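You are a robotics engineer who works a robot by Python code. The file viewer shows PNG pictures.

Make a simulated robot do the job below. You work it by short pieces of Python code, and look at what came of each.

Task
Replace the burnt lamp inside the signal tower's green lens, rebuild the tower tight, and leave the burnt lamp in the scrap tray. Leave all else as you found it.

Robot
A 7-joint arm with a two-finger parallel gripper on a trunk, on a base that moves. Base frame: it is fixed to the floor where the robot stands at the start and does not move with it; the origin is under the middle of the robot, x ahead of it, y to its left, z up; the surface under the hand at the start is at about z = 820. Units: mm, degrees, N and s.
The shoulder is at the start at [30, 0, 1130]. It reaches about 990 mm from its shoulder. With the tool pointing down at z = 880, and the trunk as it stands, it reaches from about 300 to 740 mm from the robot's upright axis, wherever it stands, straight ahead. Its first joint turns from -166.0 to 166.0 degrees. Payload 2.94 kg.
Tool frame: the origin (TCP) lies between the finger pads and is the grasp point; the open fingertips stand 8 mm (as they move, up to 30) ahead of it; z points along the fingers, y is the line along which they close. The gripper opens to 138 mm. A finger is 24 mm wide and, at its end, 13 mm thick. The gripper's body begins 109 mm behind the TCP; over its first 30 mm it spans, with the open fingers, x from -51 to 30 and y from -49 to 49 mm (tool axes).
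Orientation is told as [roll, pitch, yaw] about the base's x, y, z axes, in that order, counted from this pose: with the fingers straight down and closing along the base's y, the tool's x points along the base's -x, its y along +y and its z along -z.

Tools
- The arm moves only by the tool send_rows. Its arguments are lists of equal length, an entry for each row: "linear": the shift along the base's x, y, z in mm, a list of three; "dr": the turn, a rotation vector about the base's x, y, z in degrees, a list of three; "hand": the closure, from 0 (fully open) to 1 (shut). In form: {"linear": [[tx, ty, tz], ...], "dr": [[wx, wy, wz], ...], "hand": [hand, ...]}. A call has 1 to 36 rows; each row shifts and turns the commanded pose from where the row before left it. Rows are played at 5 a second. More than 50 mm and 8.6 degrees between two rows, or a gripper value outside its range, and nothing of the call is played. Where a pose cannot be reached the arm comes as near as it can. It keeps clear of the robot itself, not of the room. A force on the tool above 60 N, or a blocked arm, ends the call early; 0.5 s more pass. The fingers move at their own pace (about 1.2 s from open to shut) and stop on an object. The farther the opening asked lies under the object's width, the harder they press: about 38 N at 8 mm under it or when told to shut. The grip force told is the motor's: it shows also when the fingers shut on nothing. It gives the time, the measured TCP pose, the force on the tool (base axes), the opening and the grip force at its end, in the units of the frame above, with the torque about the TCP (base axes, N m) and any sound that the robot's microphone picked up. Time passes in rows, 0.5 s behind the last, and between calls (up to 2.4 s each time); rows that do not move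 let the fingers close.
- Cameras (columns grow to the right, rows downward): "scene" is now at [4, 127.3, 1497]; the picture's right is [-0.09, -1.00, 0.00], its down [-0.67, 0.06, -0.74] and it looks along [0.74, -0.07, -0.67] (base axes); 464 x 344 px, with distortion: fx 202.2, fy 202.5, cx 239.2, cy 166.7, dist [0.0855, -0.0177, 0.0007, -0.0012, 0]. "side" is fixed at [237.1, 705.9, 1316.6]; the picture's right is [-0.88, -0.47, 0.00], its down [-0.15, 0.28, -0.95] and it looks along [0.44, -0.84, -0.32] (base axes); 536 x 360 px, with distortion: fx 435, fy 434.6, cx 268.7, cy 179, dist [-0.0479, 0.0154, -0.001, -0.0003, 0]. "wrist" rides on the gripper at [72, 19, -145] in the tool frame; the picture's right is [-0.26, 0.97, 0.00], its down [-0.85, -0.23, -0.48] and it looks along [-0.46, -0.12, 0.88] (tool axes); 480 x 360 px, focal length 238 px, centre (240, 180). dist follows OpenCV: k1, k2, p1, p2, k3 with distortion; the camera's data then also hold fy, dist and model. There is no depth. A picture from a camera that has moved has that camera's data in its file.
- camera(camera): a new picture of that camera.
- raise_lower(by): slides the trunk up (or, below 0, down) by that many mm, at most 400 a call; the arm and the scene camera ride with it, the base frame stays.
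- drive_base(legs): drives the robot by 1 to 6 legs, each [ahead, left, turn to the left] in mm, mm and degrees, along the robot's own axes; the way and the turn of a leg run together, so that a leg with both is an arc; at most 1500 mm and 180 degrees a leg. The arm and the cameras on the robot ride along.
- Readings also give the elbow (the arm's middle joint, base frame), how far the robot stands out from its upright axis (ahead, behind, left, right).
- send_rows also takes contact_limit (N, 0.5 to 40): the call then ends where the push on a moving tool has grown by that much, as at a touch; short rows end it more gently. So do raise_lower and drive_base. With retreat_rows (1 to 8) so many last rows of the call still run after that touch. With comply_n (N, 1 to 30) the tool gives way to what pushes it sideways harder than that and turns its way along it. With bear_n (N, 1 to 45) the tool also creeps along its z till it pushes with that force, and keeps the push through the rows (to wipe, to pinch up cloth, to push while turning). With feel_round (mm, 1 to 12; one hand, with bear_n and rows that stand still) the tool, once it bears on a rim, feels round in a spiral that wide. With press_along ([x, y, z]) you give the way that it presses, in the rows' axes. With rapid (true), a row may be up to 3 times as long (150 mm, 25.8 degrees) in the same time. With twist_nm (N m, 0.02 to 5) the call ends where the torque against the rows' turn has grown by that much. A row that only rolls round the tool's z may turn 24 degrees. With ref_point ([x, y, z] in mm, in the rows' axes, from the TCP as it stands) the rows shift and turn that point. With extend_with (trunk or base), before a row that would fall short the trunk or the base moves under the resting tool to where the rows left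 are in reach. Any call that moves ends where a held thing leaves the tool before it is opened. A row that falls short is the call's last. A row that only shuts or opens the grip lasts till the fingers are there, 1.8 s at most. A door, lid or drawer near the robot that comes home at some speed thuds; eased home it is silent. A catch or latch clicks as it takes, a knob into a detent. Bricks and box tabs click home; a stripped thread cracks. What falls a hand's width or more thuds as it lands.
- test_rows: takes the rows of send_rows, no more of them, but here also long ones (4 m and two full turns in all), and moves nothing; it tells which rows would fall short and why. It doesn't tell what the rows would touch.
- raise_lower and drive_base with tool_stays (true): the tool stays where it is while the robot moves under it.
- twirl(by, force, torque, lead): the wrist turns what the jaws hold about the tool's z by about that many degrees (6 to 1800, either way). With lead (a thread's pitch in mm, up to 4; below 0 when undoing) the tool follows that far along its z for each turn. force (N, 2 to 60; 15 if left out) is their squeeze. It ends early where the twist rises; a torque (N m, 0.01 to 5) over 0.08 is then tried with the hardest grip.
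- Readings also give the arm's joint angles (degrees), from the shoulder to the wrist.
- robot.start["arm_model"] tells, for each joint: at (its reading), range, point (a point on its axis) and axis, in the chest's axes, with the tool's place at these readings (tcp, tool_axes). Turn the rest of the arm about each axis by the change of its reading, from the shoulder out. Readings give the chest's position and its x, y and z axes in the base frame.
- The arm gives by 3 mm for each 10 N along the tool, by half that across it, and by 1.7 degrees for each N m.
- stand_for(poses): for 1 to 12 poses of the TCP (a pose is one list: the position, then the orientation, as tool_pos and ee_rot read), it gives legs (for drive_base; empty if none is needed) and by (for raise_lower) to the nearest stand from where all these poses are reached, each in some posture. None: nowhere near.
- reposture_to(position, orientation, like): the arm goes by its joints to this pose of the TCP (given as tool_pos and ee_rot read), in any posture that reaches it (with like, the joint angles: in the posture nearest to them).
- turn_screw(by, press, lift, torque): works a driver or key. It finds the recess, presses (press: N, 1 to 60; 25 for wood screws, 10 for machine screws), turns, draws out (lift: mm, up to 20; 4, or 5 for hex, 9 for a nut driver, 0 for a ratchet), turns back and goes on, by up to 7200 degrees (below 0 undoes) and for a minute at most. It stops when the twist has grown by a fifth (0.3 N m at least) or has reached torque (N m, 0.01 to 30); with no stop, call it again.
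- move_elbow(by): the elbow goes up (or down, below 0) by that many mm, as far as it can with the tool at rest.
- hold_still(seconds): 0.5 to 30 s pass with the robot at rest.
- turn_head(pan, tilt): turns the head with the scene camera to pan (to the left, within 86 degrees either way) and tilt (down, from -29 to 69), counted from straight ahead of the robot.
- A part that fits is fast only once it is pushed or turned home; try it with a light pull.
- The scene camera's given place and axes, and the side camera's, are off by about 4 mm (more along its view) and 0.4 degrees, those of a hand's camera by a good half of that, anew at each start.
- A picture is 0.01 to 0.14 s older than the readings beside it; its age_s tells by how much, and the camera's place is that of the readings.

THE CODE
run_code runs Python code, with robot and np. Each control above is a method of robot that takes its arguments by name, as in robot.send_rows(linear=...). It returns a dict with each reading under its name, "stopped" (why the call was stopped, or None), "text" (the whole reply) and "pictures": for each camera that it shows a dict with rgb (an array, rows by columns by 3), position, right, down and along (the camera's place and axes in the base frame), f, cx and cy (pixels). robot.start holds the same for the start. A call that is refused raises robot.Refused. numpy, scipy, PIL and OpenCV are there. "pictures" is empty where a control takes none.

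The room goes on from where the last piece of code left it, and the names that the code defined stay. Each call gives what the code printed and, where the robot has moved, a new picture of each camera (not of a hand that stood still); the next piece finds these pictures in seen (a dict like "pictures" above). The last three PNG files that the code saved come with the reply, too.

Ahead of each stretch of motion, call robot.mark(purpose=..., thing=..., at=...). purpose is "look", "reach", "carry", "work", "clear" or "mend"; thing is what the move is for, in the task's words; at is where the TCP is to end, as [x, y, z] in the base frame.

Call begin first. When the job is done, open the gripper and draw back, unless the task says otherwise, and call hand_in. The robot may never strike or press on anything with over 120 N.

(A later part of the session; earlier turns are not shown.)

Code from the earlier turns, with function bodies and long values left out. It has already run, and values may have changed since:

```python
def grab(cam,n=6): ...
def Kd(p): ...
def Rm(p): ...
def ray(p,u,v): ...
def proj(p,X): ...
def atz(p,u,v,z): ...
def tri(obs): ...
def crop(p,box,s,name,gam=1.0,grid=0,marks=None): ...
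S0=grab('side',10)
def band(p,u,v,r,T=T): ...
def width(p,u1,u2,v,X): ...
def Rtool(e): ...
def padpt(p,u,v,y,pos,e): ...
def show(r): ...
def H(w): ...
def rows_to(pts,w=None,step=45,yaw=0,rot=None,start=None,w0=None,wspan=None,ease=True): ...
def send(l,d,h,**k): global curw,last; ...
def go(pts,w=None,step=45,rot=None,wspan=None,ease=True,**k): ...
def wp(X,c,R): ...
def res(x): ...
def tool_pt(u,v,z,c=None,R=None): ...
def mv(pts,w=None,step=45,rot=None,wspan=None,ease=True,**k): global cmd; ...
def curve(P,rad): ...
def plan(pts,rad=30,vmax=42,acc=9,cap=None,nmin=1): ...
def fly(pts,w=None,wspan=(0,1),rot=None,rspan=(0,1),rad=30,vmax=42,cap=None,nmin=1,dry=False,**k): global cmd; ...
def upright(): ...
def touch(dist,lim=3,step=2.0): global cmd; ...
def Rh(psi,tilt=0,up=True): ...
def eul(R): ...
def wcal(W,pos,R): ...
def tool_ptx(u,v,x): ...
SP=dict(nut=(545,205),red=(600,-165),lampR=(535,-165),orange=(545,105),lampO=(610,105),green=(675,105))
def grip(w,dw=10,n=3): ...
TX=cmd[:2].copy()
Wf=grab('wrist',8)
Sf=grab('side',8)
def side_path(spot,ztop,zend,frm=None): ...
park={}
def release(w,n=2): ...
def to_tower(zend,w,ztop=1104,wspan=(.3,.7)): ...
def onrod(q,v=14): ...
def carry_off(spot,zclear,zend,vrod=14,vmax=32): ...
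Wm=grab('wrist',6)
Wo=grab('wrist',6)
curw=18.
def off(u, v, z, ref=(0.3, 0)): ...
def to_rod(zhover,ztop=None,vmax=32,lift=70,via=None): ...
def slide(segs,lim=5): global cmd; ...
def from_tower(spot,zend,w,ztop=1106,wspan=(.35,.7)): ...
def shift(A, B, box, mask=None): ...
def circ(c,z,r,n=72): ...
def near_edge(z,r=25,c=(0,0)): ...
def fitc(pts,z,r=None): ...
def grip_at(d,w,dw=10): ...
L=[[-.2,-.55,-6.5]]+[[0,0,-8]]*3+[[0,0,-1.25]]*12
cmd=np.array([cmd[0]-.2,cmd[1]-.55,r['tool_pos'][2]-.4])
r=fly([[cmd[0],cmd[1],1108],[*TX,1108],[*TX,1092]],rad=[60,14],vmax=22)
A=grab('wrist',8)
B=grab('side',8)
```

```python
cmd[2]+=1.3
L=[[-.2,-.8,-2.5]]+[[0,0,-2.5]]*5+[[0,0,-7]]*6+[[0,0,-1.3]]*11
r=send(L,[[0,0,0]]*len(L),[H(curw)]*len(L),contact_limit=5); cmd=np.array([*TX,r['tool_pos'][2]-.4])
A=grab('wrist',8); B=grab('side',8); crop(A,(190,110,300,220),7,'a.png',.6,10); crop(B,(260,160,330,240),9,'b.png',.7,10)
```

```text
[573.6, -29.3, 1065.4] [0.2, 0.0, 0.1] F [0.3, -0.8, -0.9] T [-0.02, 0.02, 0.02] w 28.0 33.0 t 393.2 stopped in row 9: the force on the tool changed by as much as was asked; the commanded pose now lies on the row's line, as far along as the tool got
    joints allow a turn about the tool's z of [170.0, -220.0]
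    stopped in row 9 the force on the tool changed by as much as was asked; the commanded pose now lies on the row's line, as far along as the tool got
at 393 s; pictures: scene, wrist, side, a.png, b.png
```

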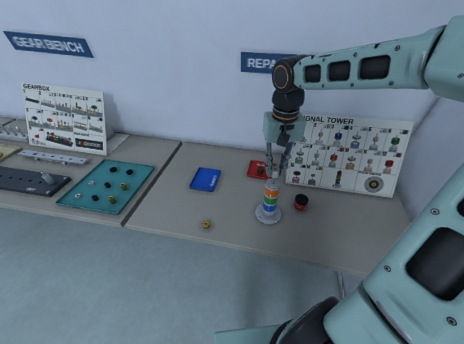

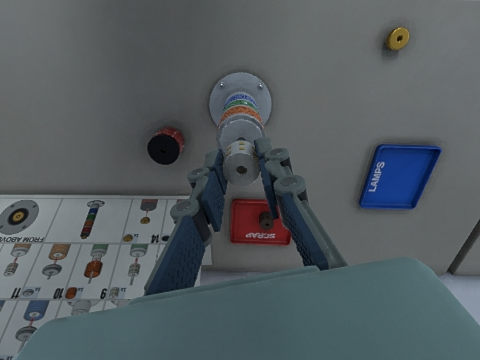

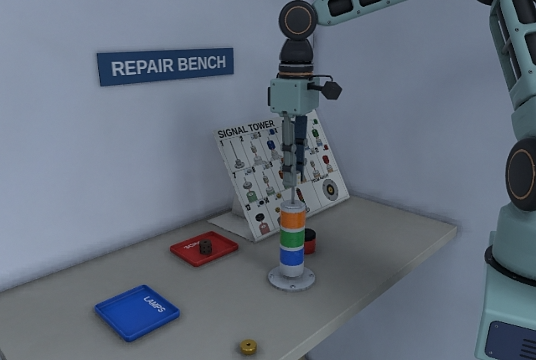

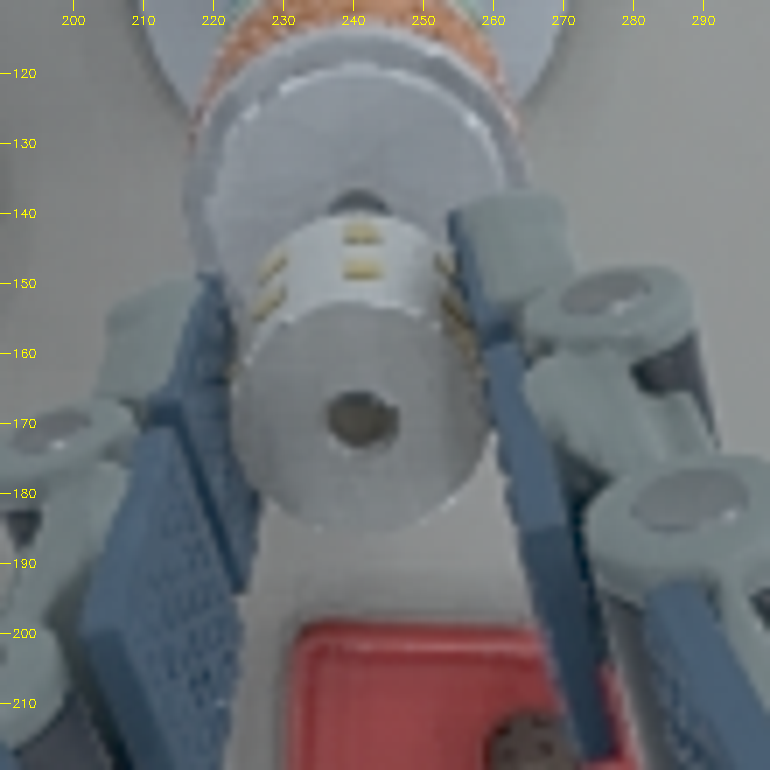

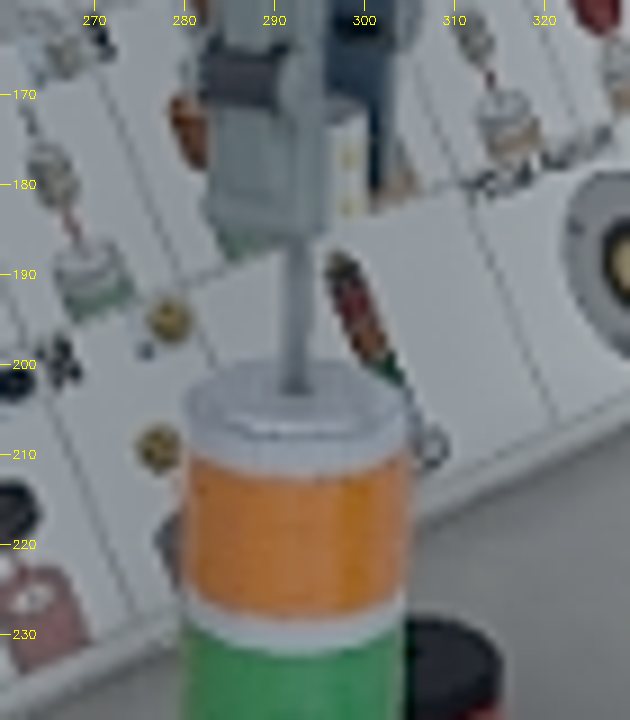

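```python
L=[[.4,-.1,-2]]+[[0,0,-3.5]]*8+[[0,0,-1.3]]*10
r=send(L,[[0,0,0]]*len(L),[H(curw)]*len(L),contact_limit=7); cmd=np.array([*TX,r['tool_pos'][2]-.4])
A=grab('wrist',8); B=grab('side',8); crop(A,(190,110,300,220),7,'a.png',.6,10); crop(B,(260,160,330,240),9,'b.png',.7,10)
```

```text
[573.2, -30.6, 1028.0] [0.2, 0.0, 0.1] F [0.4, -0.7, 0.8] T [0.04, -0.02, 0.01] w 28.0 33.0 t 397.6 stopped in row 19: the force on the tool changed by as much as was asked; the commanded pose now lies on the row's line, as far along as the tool got
    joints allow a turn about the tool's z of [170.0, -230.0]
    stopped in row 19 the force on the tool changed by as much as was asked; the commanded pose now lies on the row's line, as far along as the tool got
at 398 s; pictures: scene, wrist, side, a.png, b.png
```

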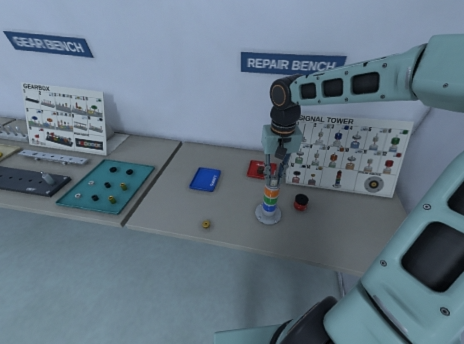

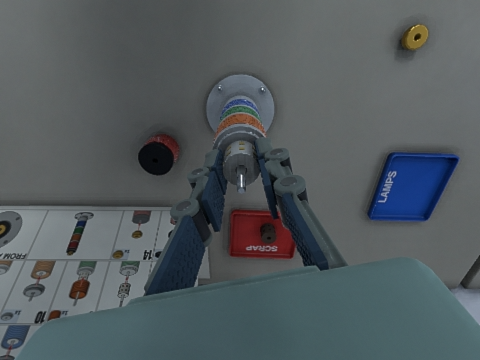

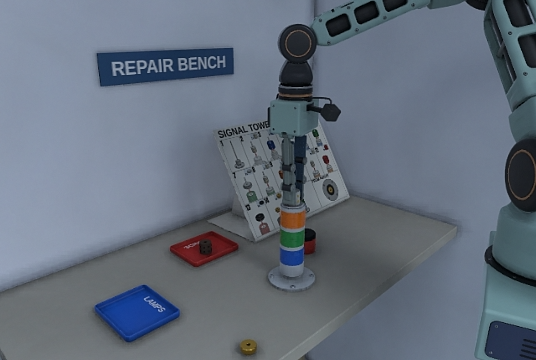

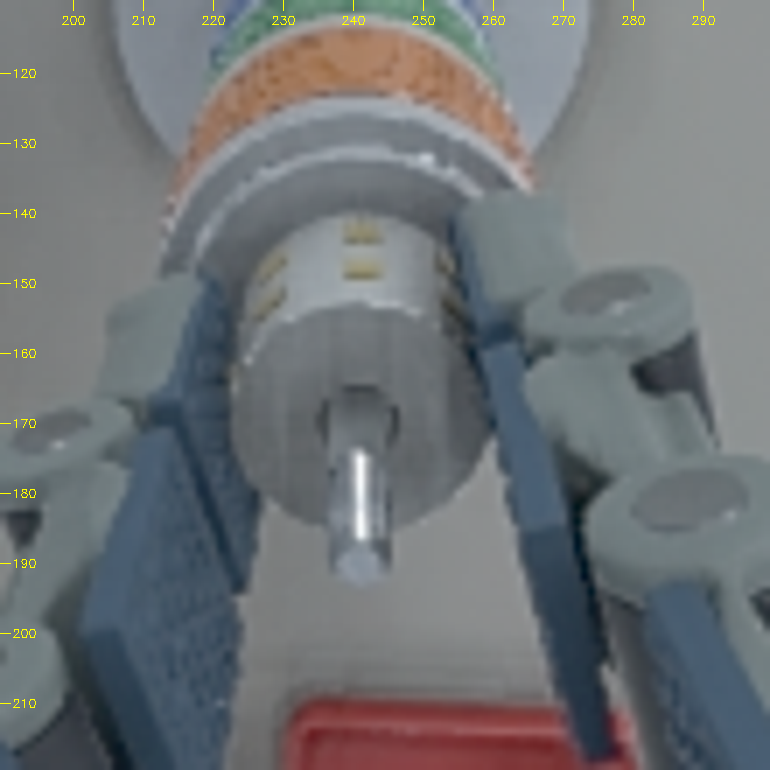

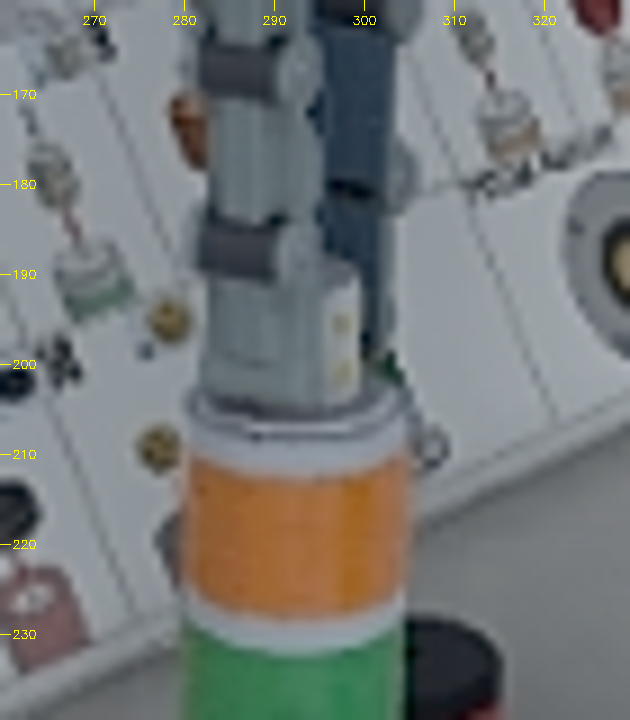

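```python
robot.mark(purpose='clear',thing='lamp of the red tier',at=[*TX,1090])
release(42)
robot.mark(purpose='reach',thing='red lens with the cap',at=[*SP['red'],863])
r=from_tower(SP['red'],862.8,62); assert not r['stopped']
A=grab('wrist',8); crop(A,(180,110,310,240),6,'a.png',.5,10)
print(shift(park['red']['W'],A,(214,120,268,208)))
```

```text
[573.2, -30.6, 1028.0] [0.2, 0.0, 0.1] F [0.1, 0.8, -0.1] T [0.05, -0.01, 0.0] w 41.5 0.0 t 398.3 
    mean force [0.22, 0.2, 0.11]
    joints allow a turn about the tool's z of [170.0, -230.0]
[599.4, -165.7, 862.7] [-0.1, 0.0, 0.1] F [-0.6, 0.0, -0.4] T [0.0, 0.0, 0.0] w 61.6 0.0 t 401.8 
    joints allow a turn about the tool's z of [240.0, -200.0]
[1.2  0.6  0.98]
at 402 s; pictures: scene, wrist, side, a.png
```

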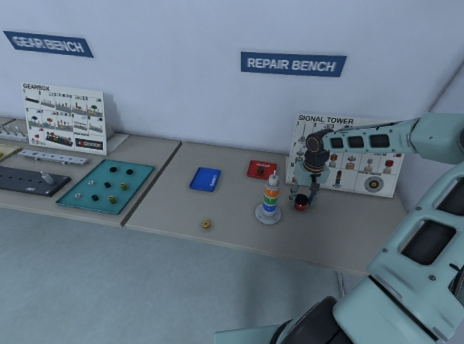

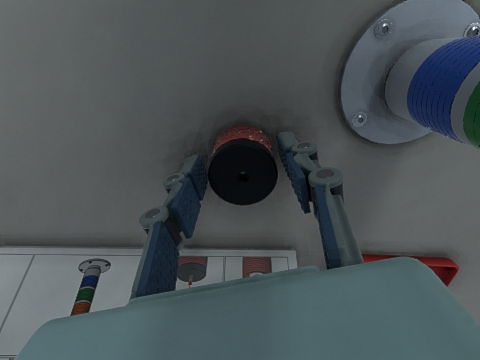

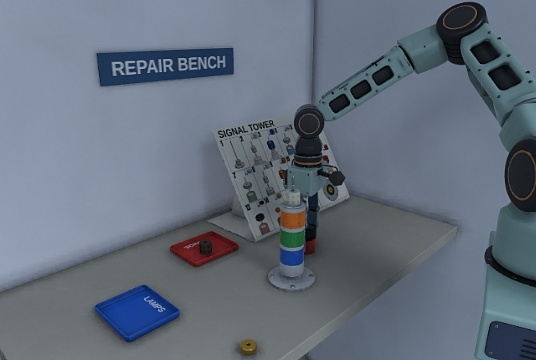

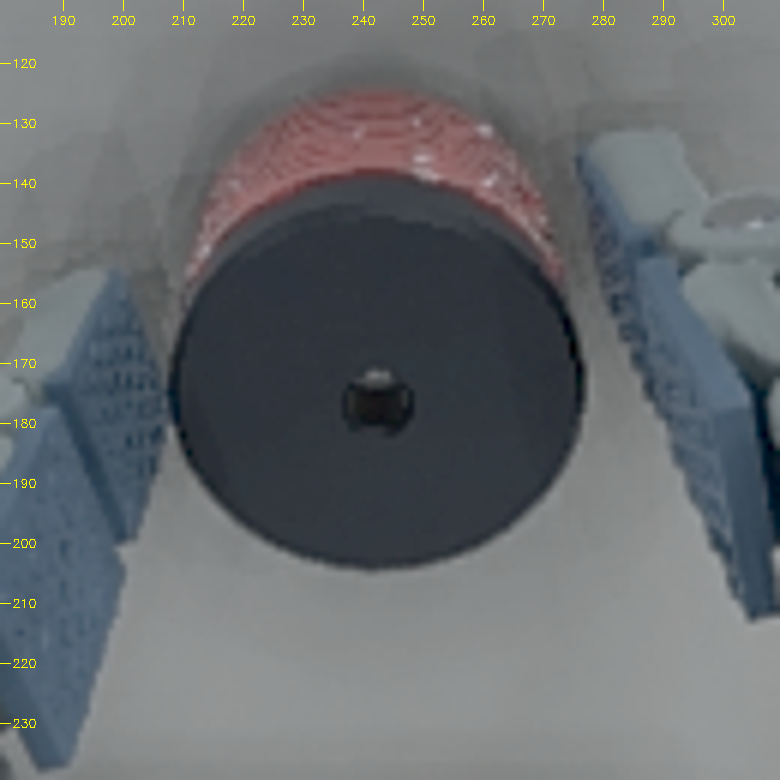

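```python
r=grip_at([.5,.7],50,11); assert 48<r['grip_width']<51
G0=grab('wrist',8)
robot.mark(purpose='carry',thing='red lens with the cap, back on to the rod',at=[*TX,1033])
r=fly([[cmd[0],cmd[1],1116],[*TX,1116],[*TX,1070]],rad=[60,16],vmax=22); assert not r['stopped']
A=grab('wrist',8); B=grab('side',8); crop(A,(180,90,310,220),7,'a.png',.6,10); crop(B,(260,130,330,220),10,'b.png',.7,10)
print(shift(Wf,A,(214,135,268,205)))
```

```text
[599.3, -164.3, 862.5] [-0.1, 0.0, 0.1] F [0.3, 0.0, -1.2] T [0.03, 0.02, -0.02] w 49.7 37.1 t 403.2 
    mean force [-0.02, 0.34, -0.03]
    joints allow a turn about the tool's z of [240.0, -200.0]
[575.3, -28.6, 1069.2] [0.2, 0.0, 0.2] F [-0.7, -0.3, -0.6] T [0.01, -0.03, -0.01] w 49.7 37.1 t 407.9 
    joints allow a turn about the tool's z of [170.0, -220.0]
[0.12 0.17 0.7 ]
at 408 s; pictures: scene, wrist, side, a.png, b.png
```

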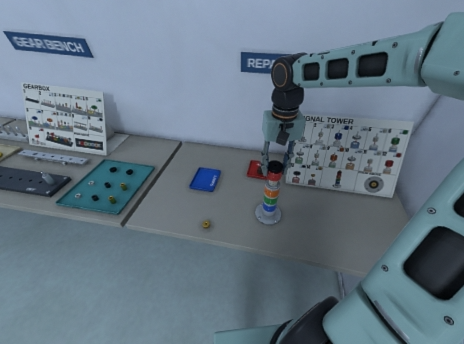

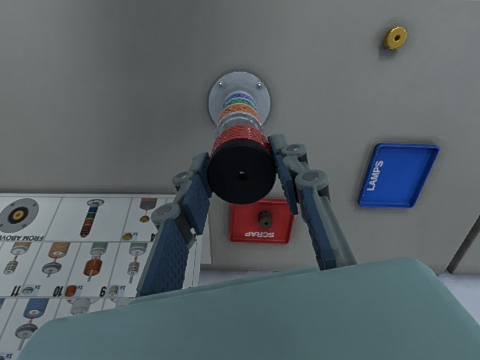

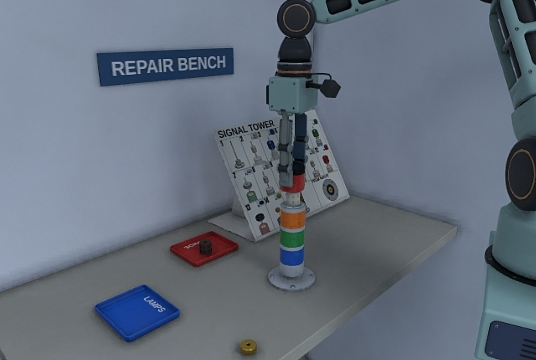

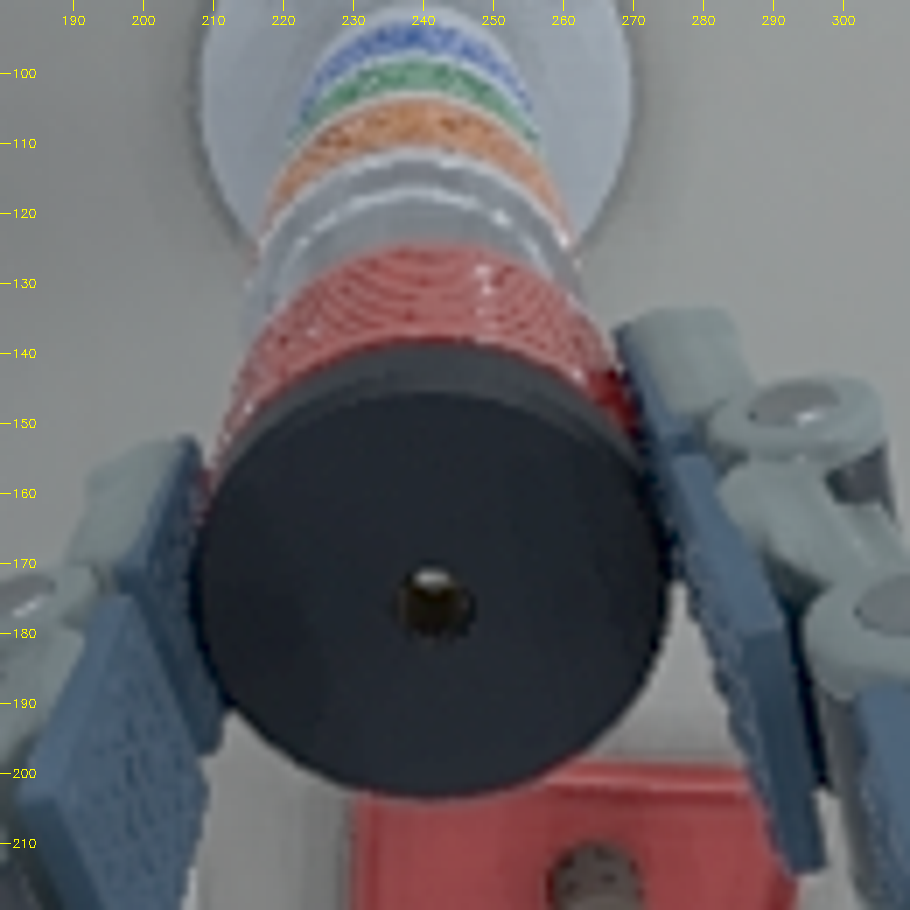

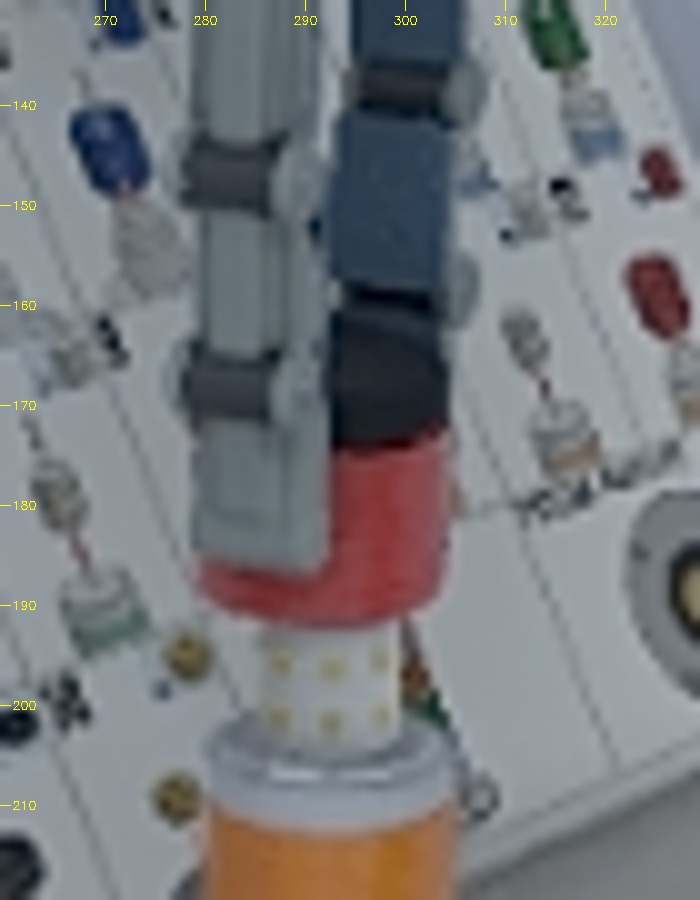

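```python
L=[[-.7,-1,-1],[-.4,-.6,-1.5]]+[[0,0,-2.5]]*10
r=send(L,[[0,0,0]]*len(L),[H(curw)]*len(L),contact_limit=5); assert not r['stopped']
cmd=np.array([*TX,cmd[2]-27.5])
A=grab('wrist',8); B=grab('side',8); crop(A,(200,110,285,215),9,'a.png',.5,10); crop(B,(265,160,325,230),10,'b.png',.7,10); print(cmd)
```

```text
[571.6, -31.4, 1042.8] [0.2, 0.0, 0.2] F [0.9, 0.2, -0.2] T [0.02, -0.01, 0.04] w 49.7 36.6 t 410.6 
    joints allow a turn about the tool's z of [170.0, -230.0]
[ 573.2  -30.1 1042.5]
at 411 s; pictures: scene, wrist, side, a.png, b.png
```

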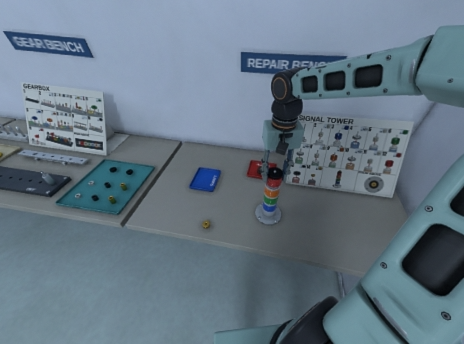

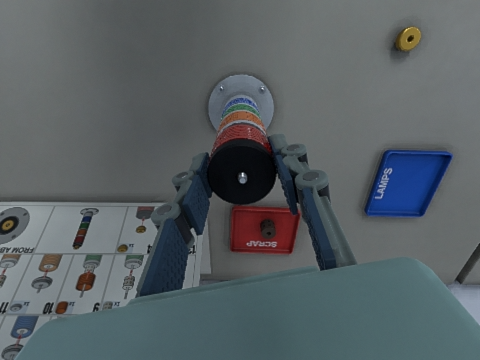

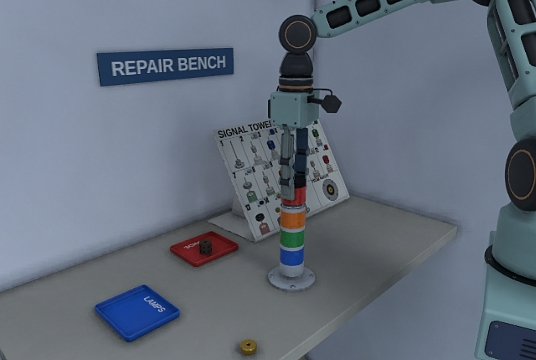

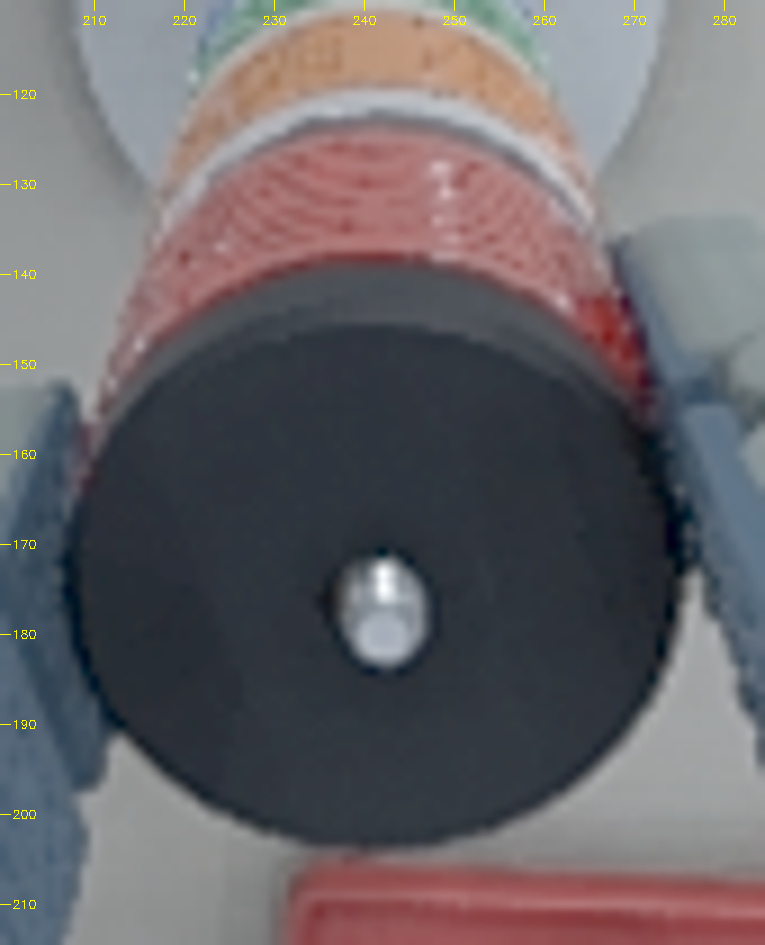

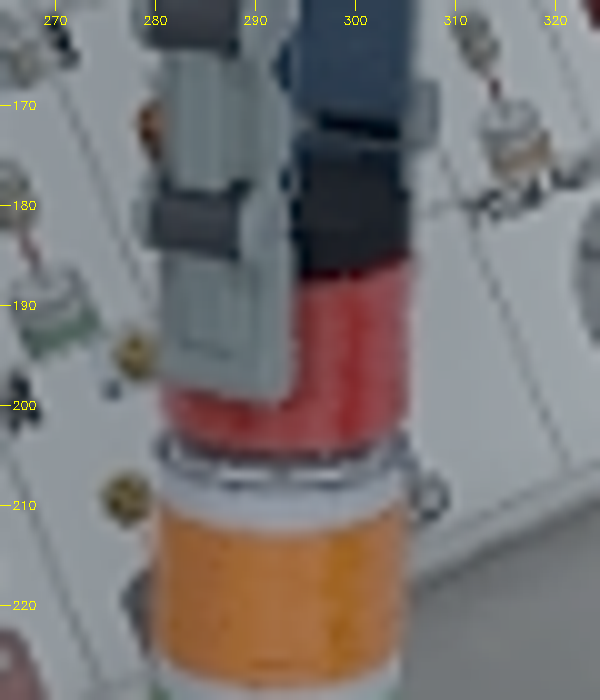

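```python
L=[[.4,.55,-1.5]]+[[0,0,-1.25]]*11
r=send(L,[[0,0,0]]*len(L),[H(curw)]*len(L),contact_limit=5); cmd=np.array([*TX,r['tool_pos'][2]-.4])
A=grab('wrist',8); B=grab('side',10); crop(A,(200,110,285,215),8,'a.png',.5,10); crop(B,(265,160,325,230),11,'b.png',.7,10); print(cmd)
print(shift(Sf,B,(294,186,306,216)))
```

```text
[573.6, -29.5, 1034.5] [0.2, 0.0, 0.2] F [-1.1, 0.1, -1.3] T [-0.04, 0.03, 0.01] w 49.7 36.8 t 413.1 stopped in row 10: the force on the tool changed by as much as was asked; the commanded pose now lies on the row's line, as far along as the tool got
    joints allow a turn about the tool's z of [170.0, -230.0]
    stopped in row 10 the force on the tool changed by as much as was asked; the commanded pose now lies on the row's line, as far along as the tool got
[ 573.2  -30.1 1034.1]
[-0.09  0.01  0.99]
at 413 s; pictures: scene, wrist, side, a.png, b.png
```

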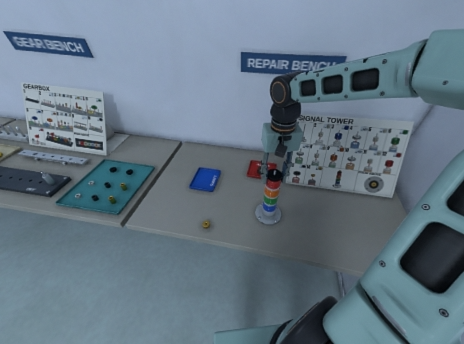

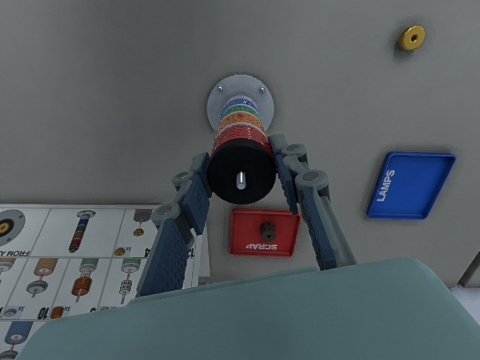

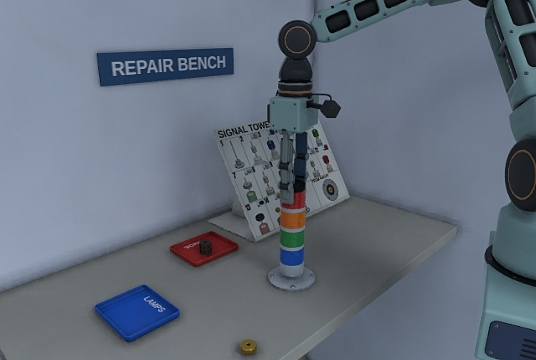

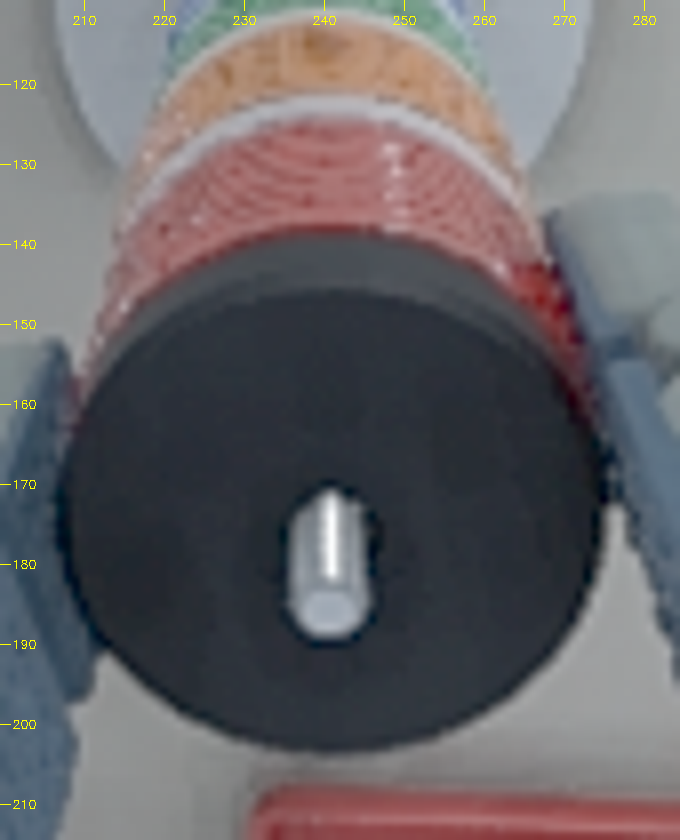

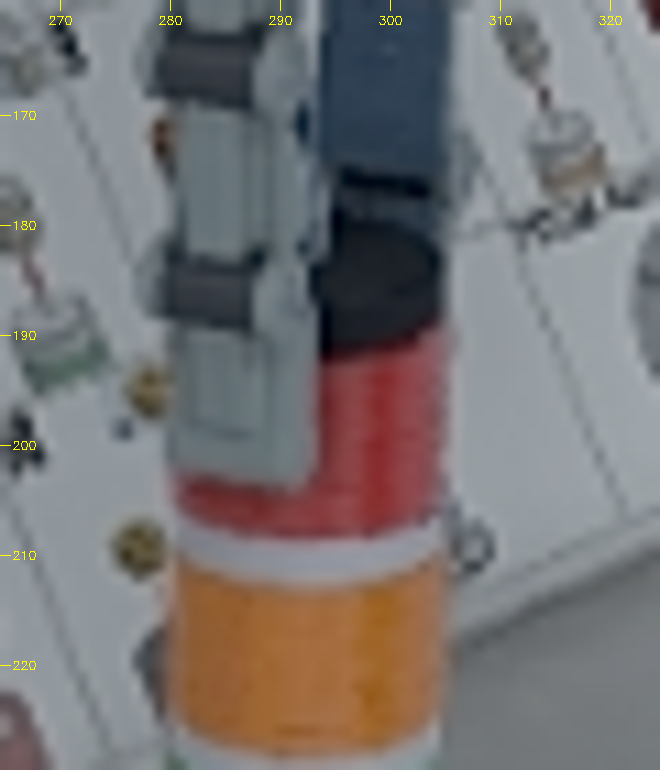

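```python
robot.mark(purpose='clear',thing='red lens with the cap',at=[*TX,1090])
release(62)
robot.mark(purpose='reach',thing='brass nut',at=[*SP['nut'],855])
r=fly([[*TX,1106],[*SP['nut'],1106],[*SP['nut'],876]],rad=[20,110],w=42,wspan=(.35,.7),rot=[0,0,15],rspan=(.3,.8),vmax=42,cap=lambda q: 24 if (np.linalg.norm(q[:2]-TX)<15 and q[2]<1085) else 99); assert not r['stopped']
A=grab('wrist',12); B=grab('side',10); crop(A,(205,120,280,190),13,'a.png',.6,10); crop(B,(265,160,325,290),8,'b.png',.7,10)
```

```text
[573.3, -30.9, 1034.8] [0.2, 0.0, 0.2] F [-1.0, -0.3, 0.7] T [0.0, -0.01, 0.02] w 61.5 0.1 t 413.8 
    mean force [0.09, 0.03, 0.16]
    joints allow a turn about the tool's z of [170.0, -230.0]
[546.7, 204.2, 876.6] [0.3, -0.4, 15.3] F [-0.3, -0.8, 0.1] T [-0.04, 0.03, 0.0] w 41.6 0.0 t 417.7 
    joints allow a turn about the tool's z of [210.0, -240.0]
at 418 s; pictures: scene, wrist, side, a.png, b.png
```

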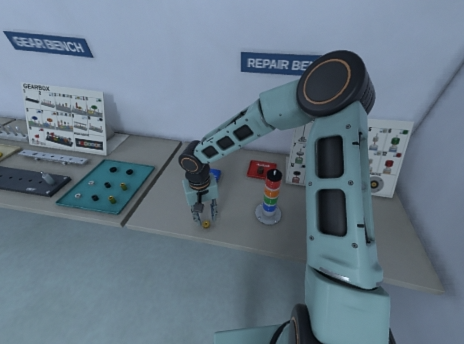

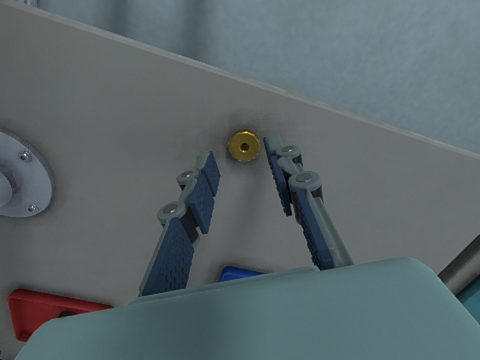

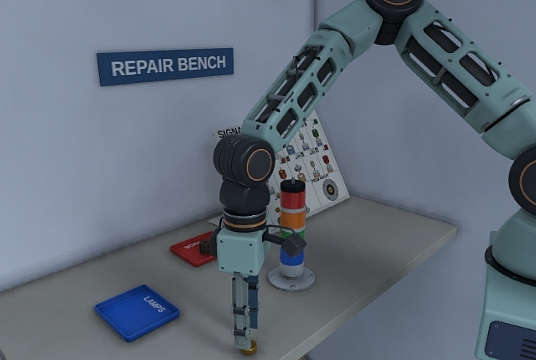

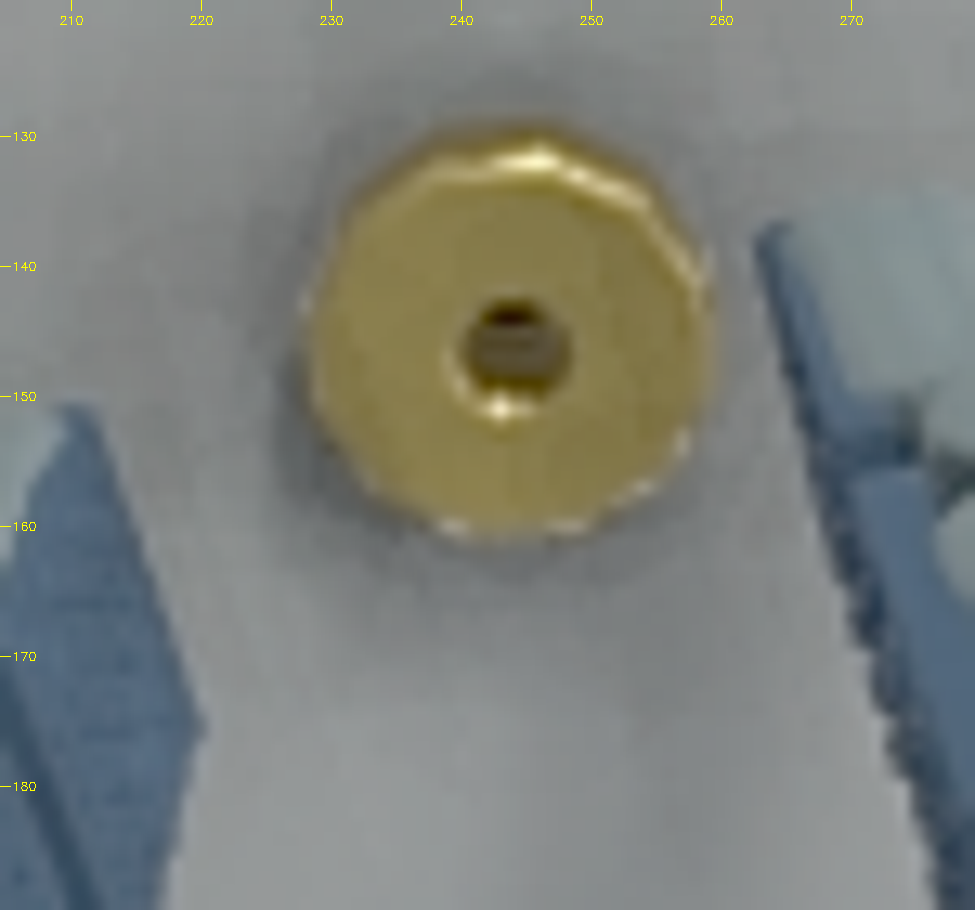

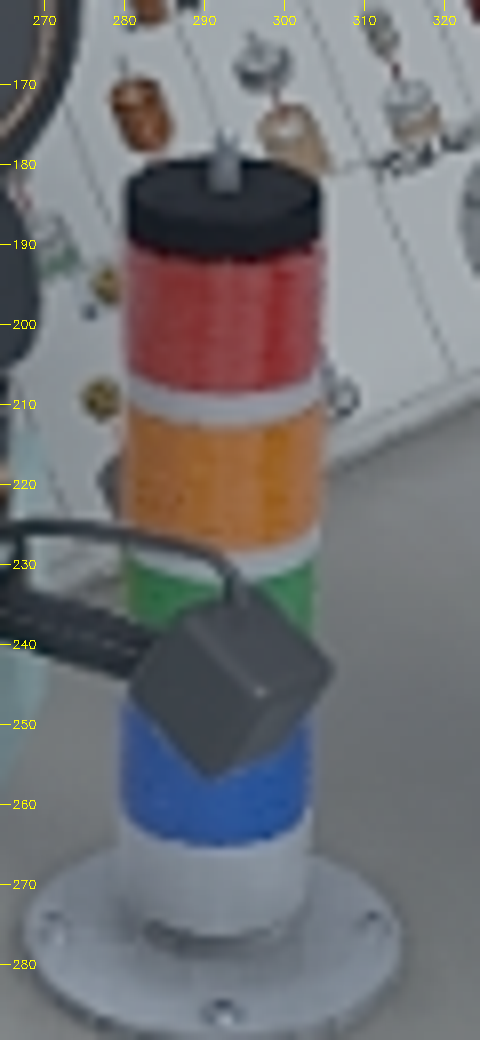

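```python
def nutc(W,guess,rad=26):
    a=W['rgb'].astype(float); m=(a[...,0]-a[...,2]>25)&(a[...,0]>a[...,1])
    return m
Ac=wcal(A,[545.6,204.7,876.3],Rtool([.3,-.35,15.25]))
Wmc=wcal(Wm,[544.6,105.8,864.8],Rtool([-.2,-.2,.25])); Woc=wcal(Wo,[609.8,105,857.6],Rtool([-.2,-.2,0]))
crop(Wm,(340,98,395,148),12,'a.png',.6,5); crop(Wo,(340,0,402,55),12,'b.png',.6,5)
print(tri([(Ac,243.8,146.6),(Wmc,367.3,123.2),(Woc,372.3,22.8)]))
print(atz(Ac,243.8,146.6,831),atz(B,247.8,343.8,834.5))
```

```text
(array([543.70993945, 207.67616952, 825.31444555]), [np.float64(0.6030100080404273), np.float64(0.8495873177428755), np.float64(0.3093851199729698)])
[541.04956048 207.78880705 831.        ] [538.87755528 206.72792847 834.5       ]
at 418 s; pictures: a.png, b.png
```

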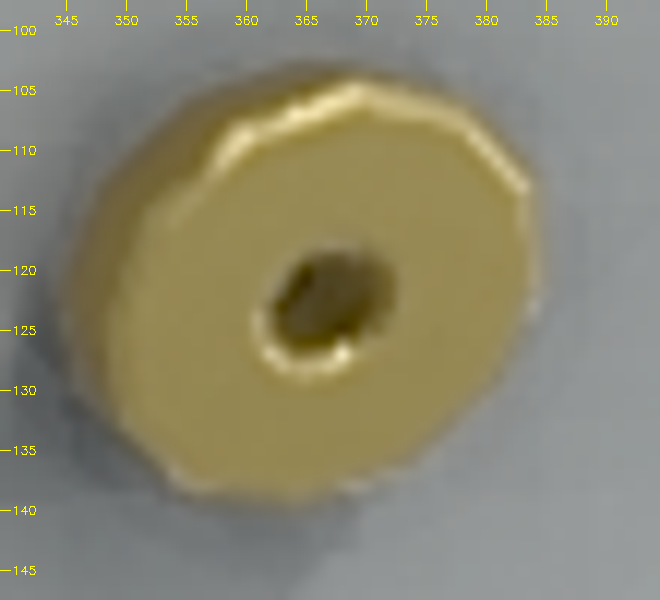

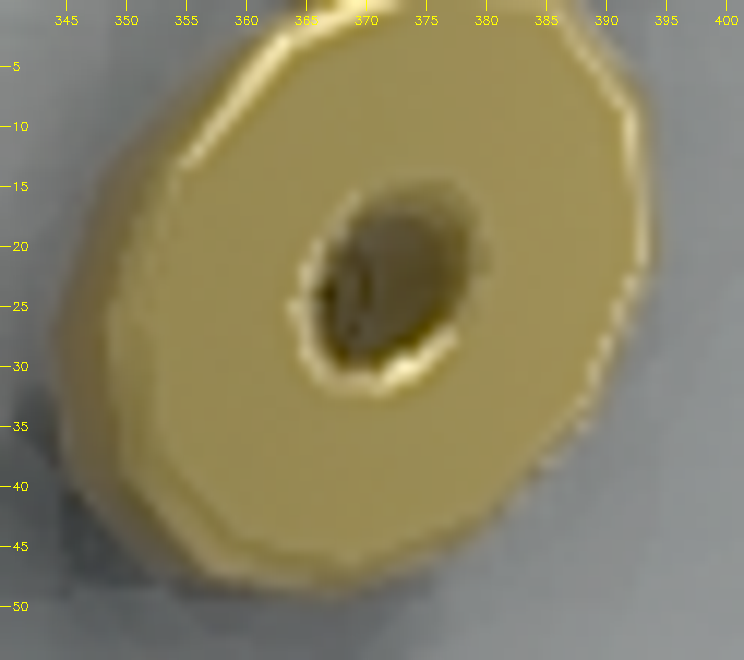

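```python
r=fly([[cmd[0]-4.2,cmd[1]+2.9,866],[cmd[0]-4.2,cmd[1]+2.9,854.5]],rad=5,vmax=9,rot=[-.2,.25,-7],rspan=(0,.7)); assert not r['stopped']
A=grab('wrist',12); B=grab('side',10); crop(A,(200,125,285,195),12,'a.png',.6,10); crop(B,(220,320,275,360),16,'b.png',.7,5)
```

```text
[540.9, 207.3, 853.5] [-0.1, 0.3, 8.4] F [0.9, -0.4, 0.8] T [0.01, -0.01, -0.01] w 41.6 0.0 t 418.9 
    joints allow a turn about the tool's z of [200.0, -240.0]
at 419 s; pictures: scene, wrist, side, a.png, b.png
```

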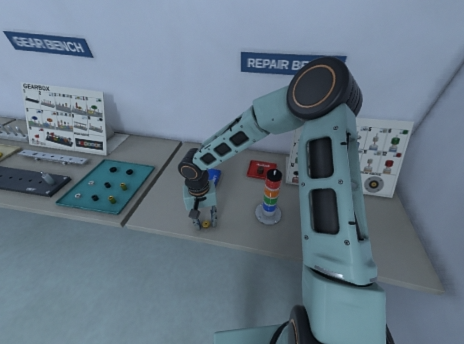

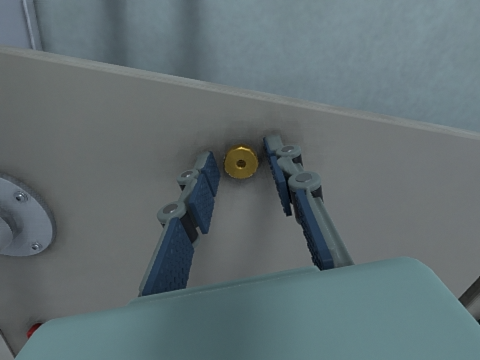

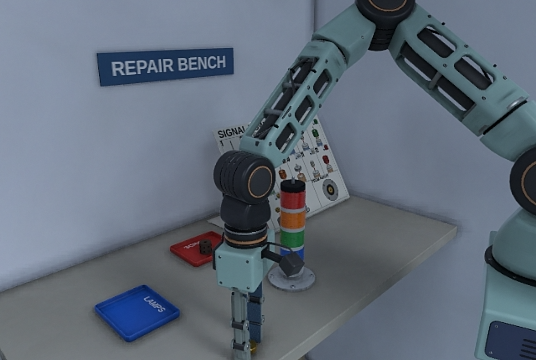

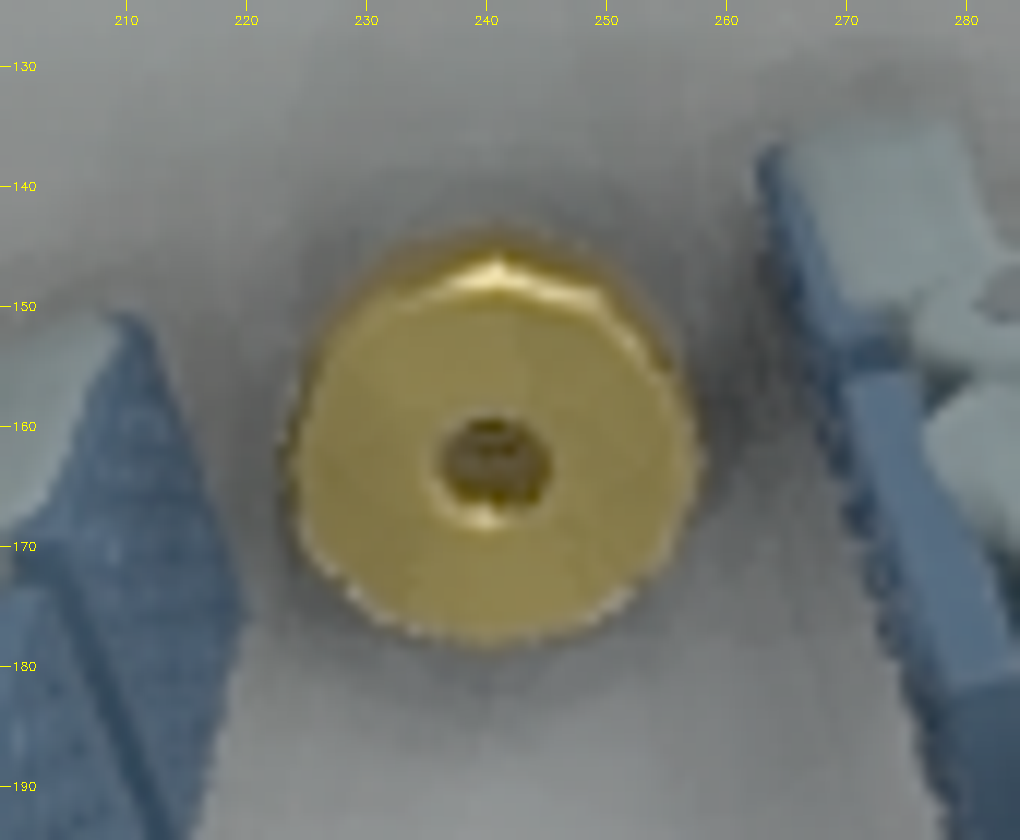

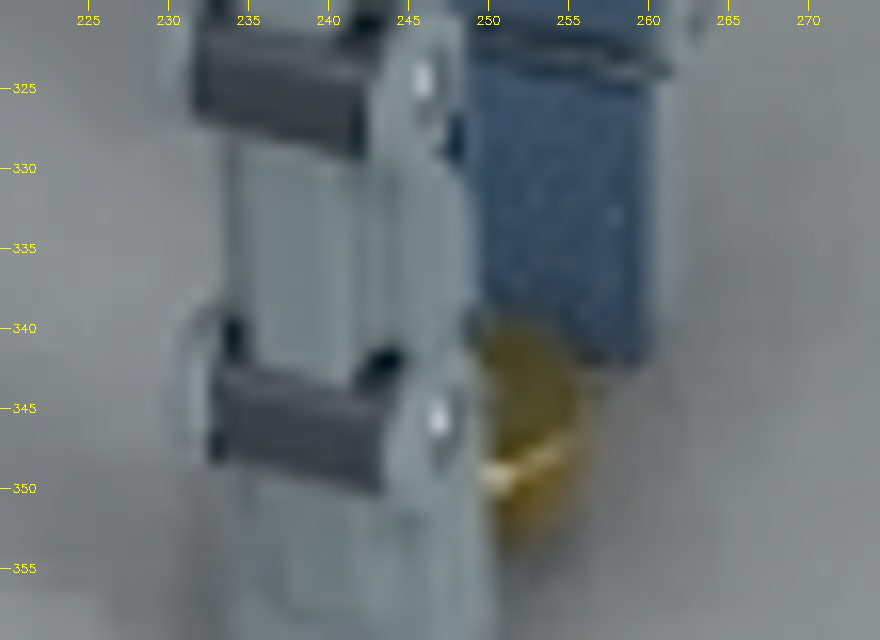

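```python
r=grip_at([.9,-.2],28); assert 26<r['grip_width']<30
cmd[:2]+=[.9,-.2]
G0=grab('wrist',8); crop(G0,(200,125,285,195),8,'c.png',.6,10)
robot.mark(purpose='carry',thing='brass nut, back on to the rod',at=[*TX,1078])
r=fly([[cmd[0],cmd[1],880],[600,90,930],[590,50,1108],[*TX,1108],[*TX,1092]],rad=[18,50,45,14],vmax=22); assert not r['stopped']
A=grab('wrist',10); B=grab('side',10); crop(A,(190,100,300,200),9,'a.png',.6,10); crop(B,(265,140,325,205),13,'b.png',.7,5)
print(shift(G0,A,(228,146,254,180)))
```

```text
[542.4, 207.8, 854.3] [-0.1, 0.3, 8.4] F [-0.2, 0.9, -1.0] T [-0.01, -0.01, 0.02] w 28.3 34.6 t 420.5 
    mean force [-0.08, -0.16, 0.62]
    joints allow a turn about the tool's z of [200.0, -240.0]
[573.7, -31.1, 1091.4] [-0.1, 0.3, 8.4] F [0.0, -0.4, -1.3] T [0.01, -0.04, -0.01] w 28.3 35.2 t 425.1 
    joints allow a turn about the tool's z of [180.0, -220.0]
[-0.46 -0.12  0.58]
at 425 s; pictures: scene, wrist, side, c.png, a.png, b.png
```

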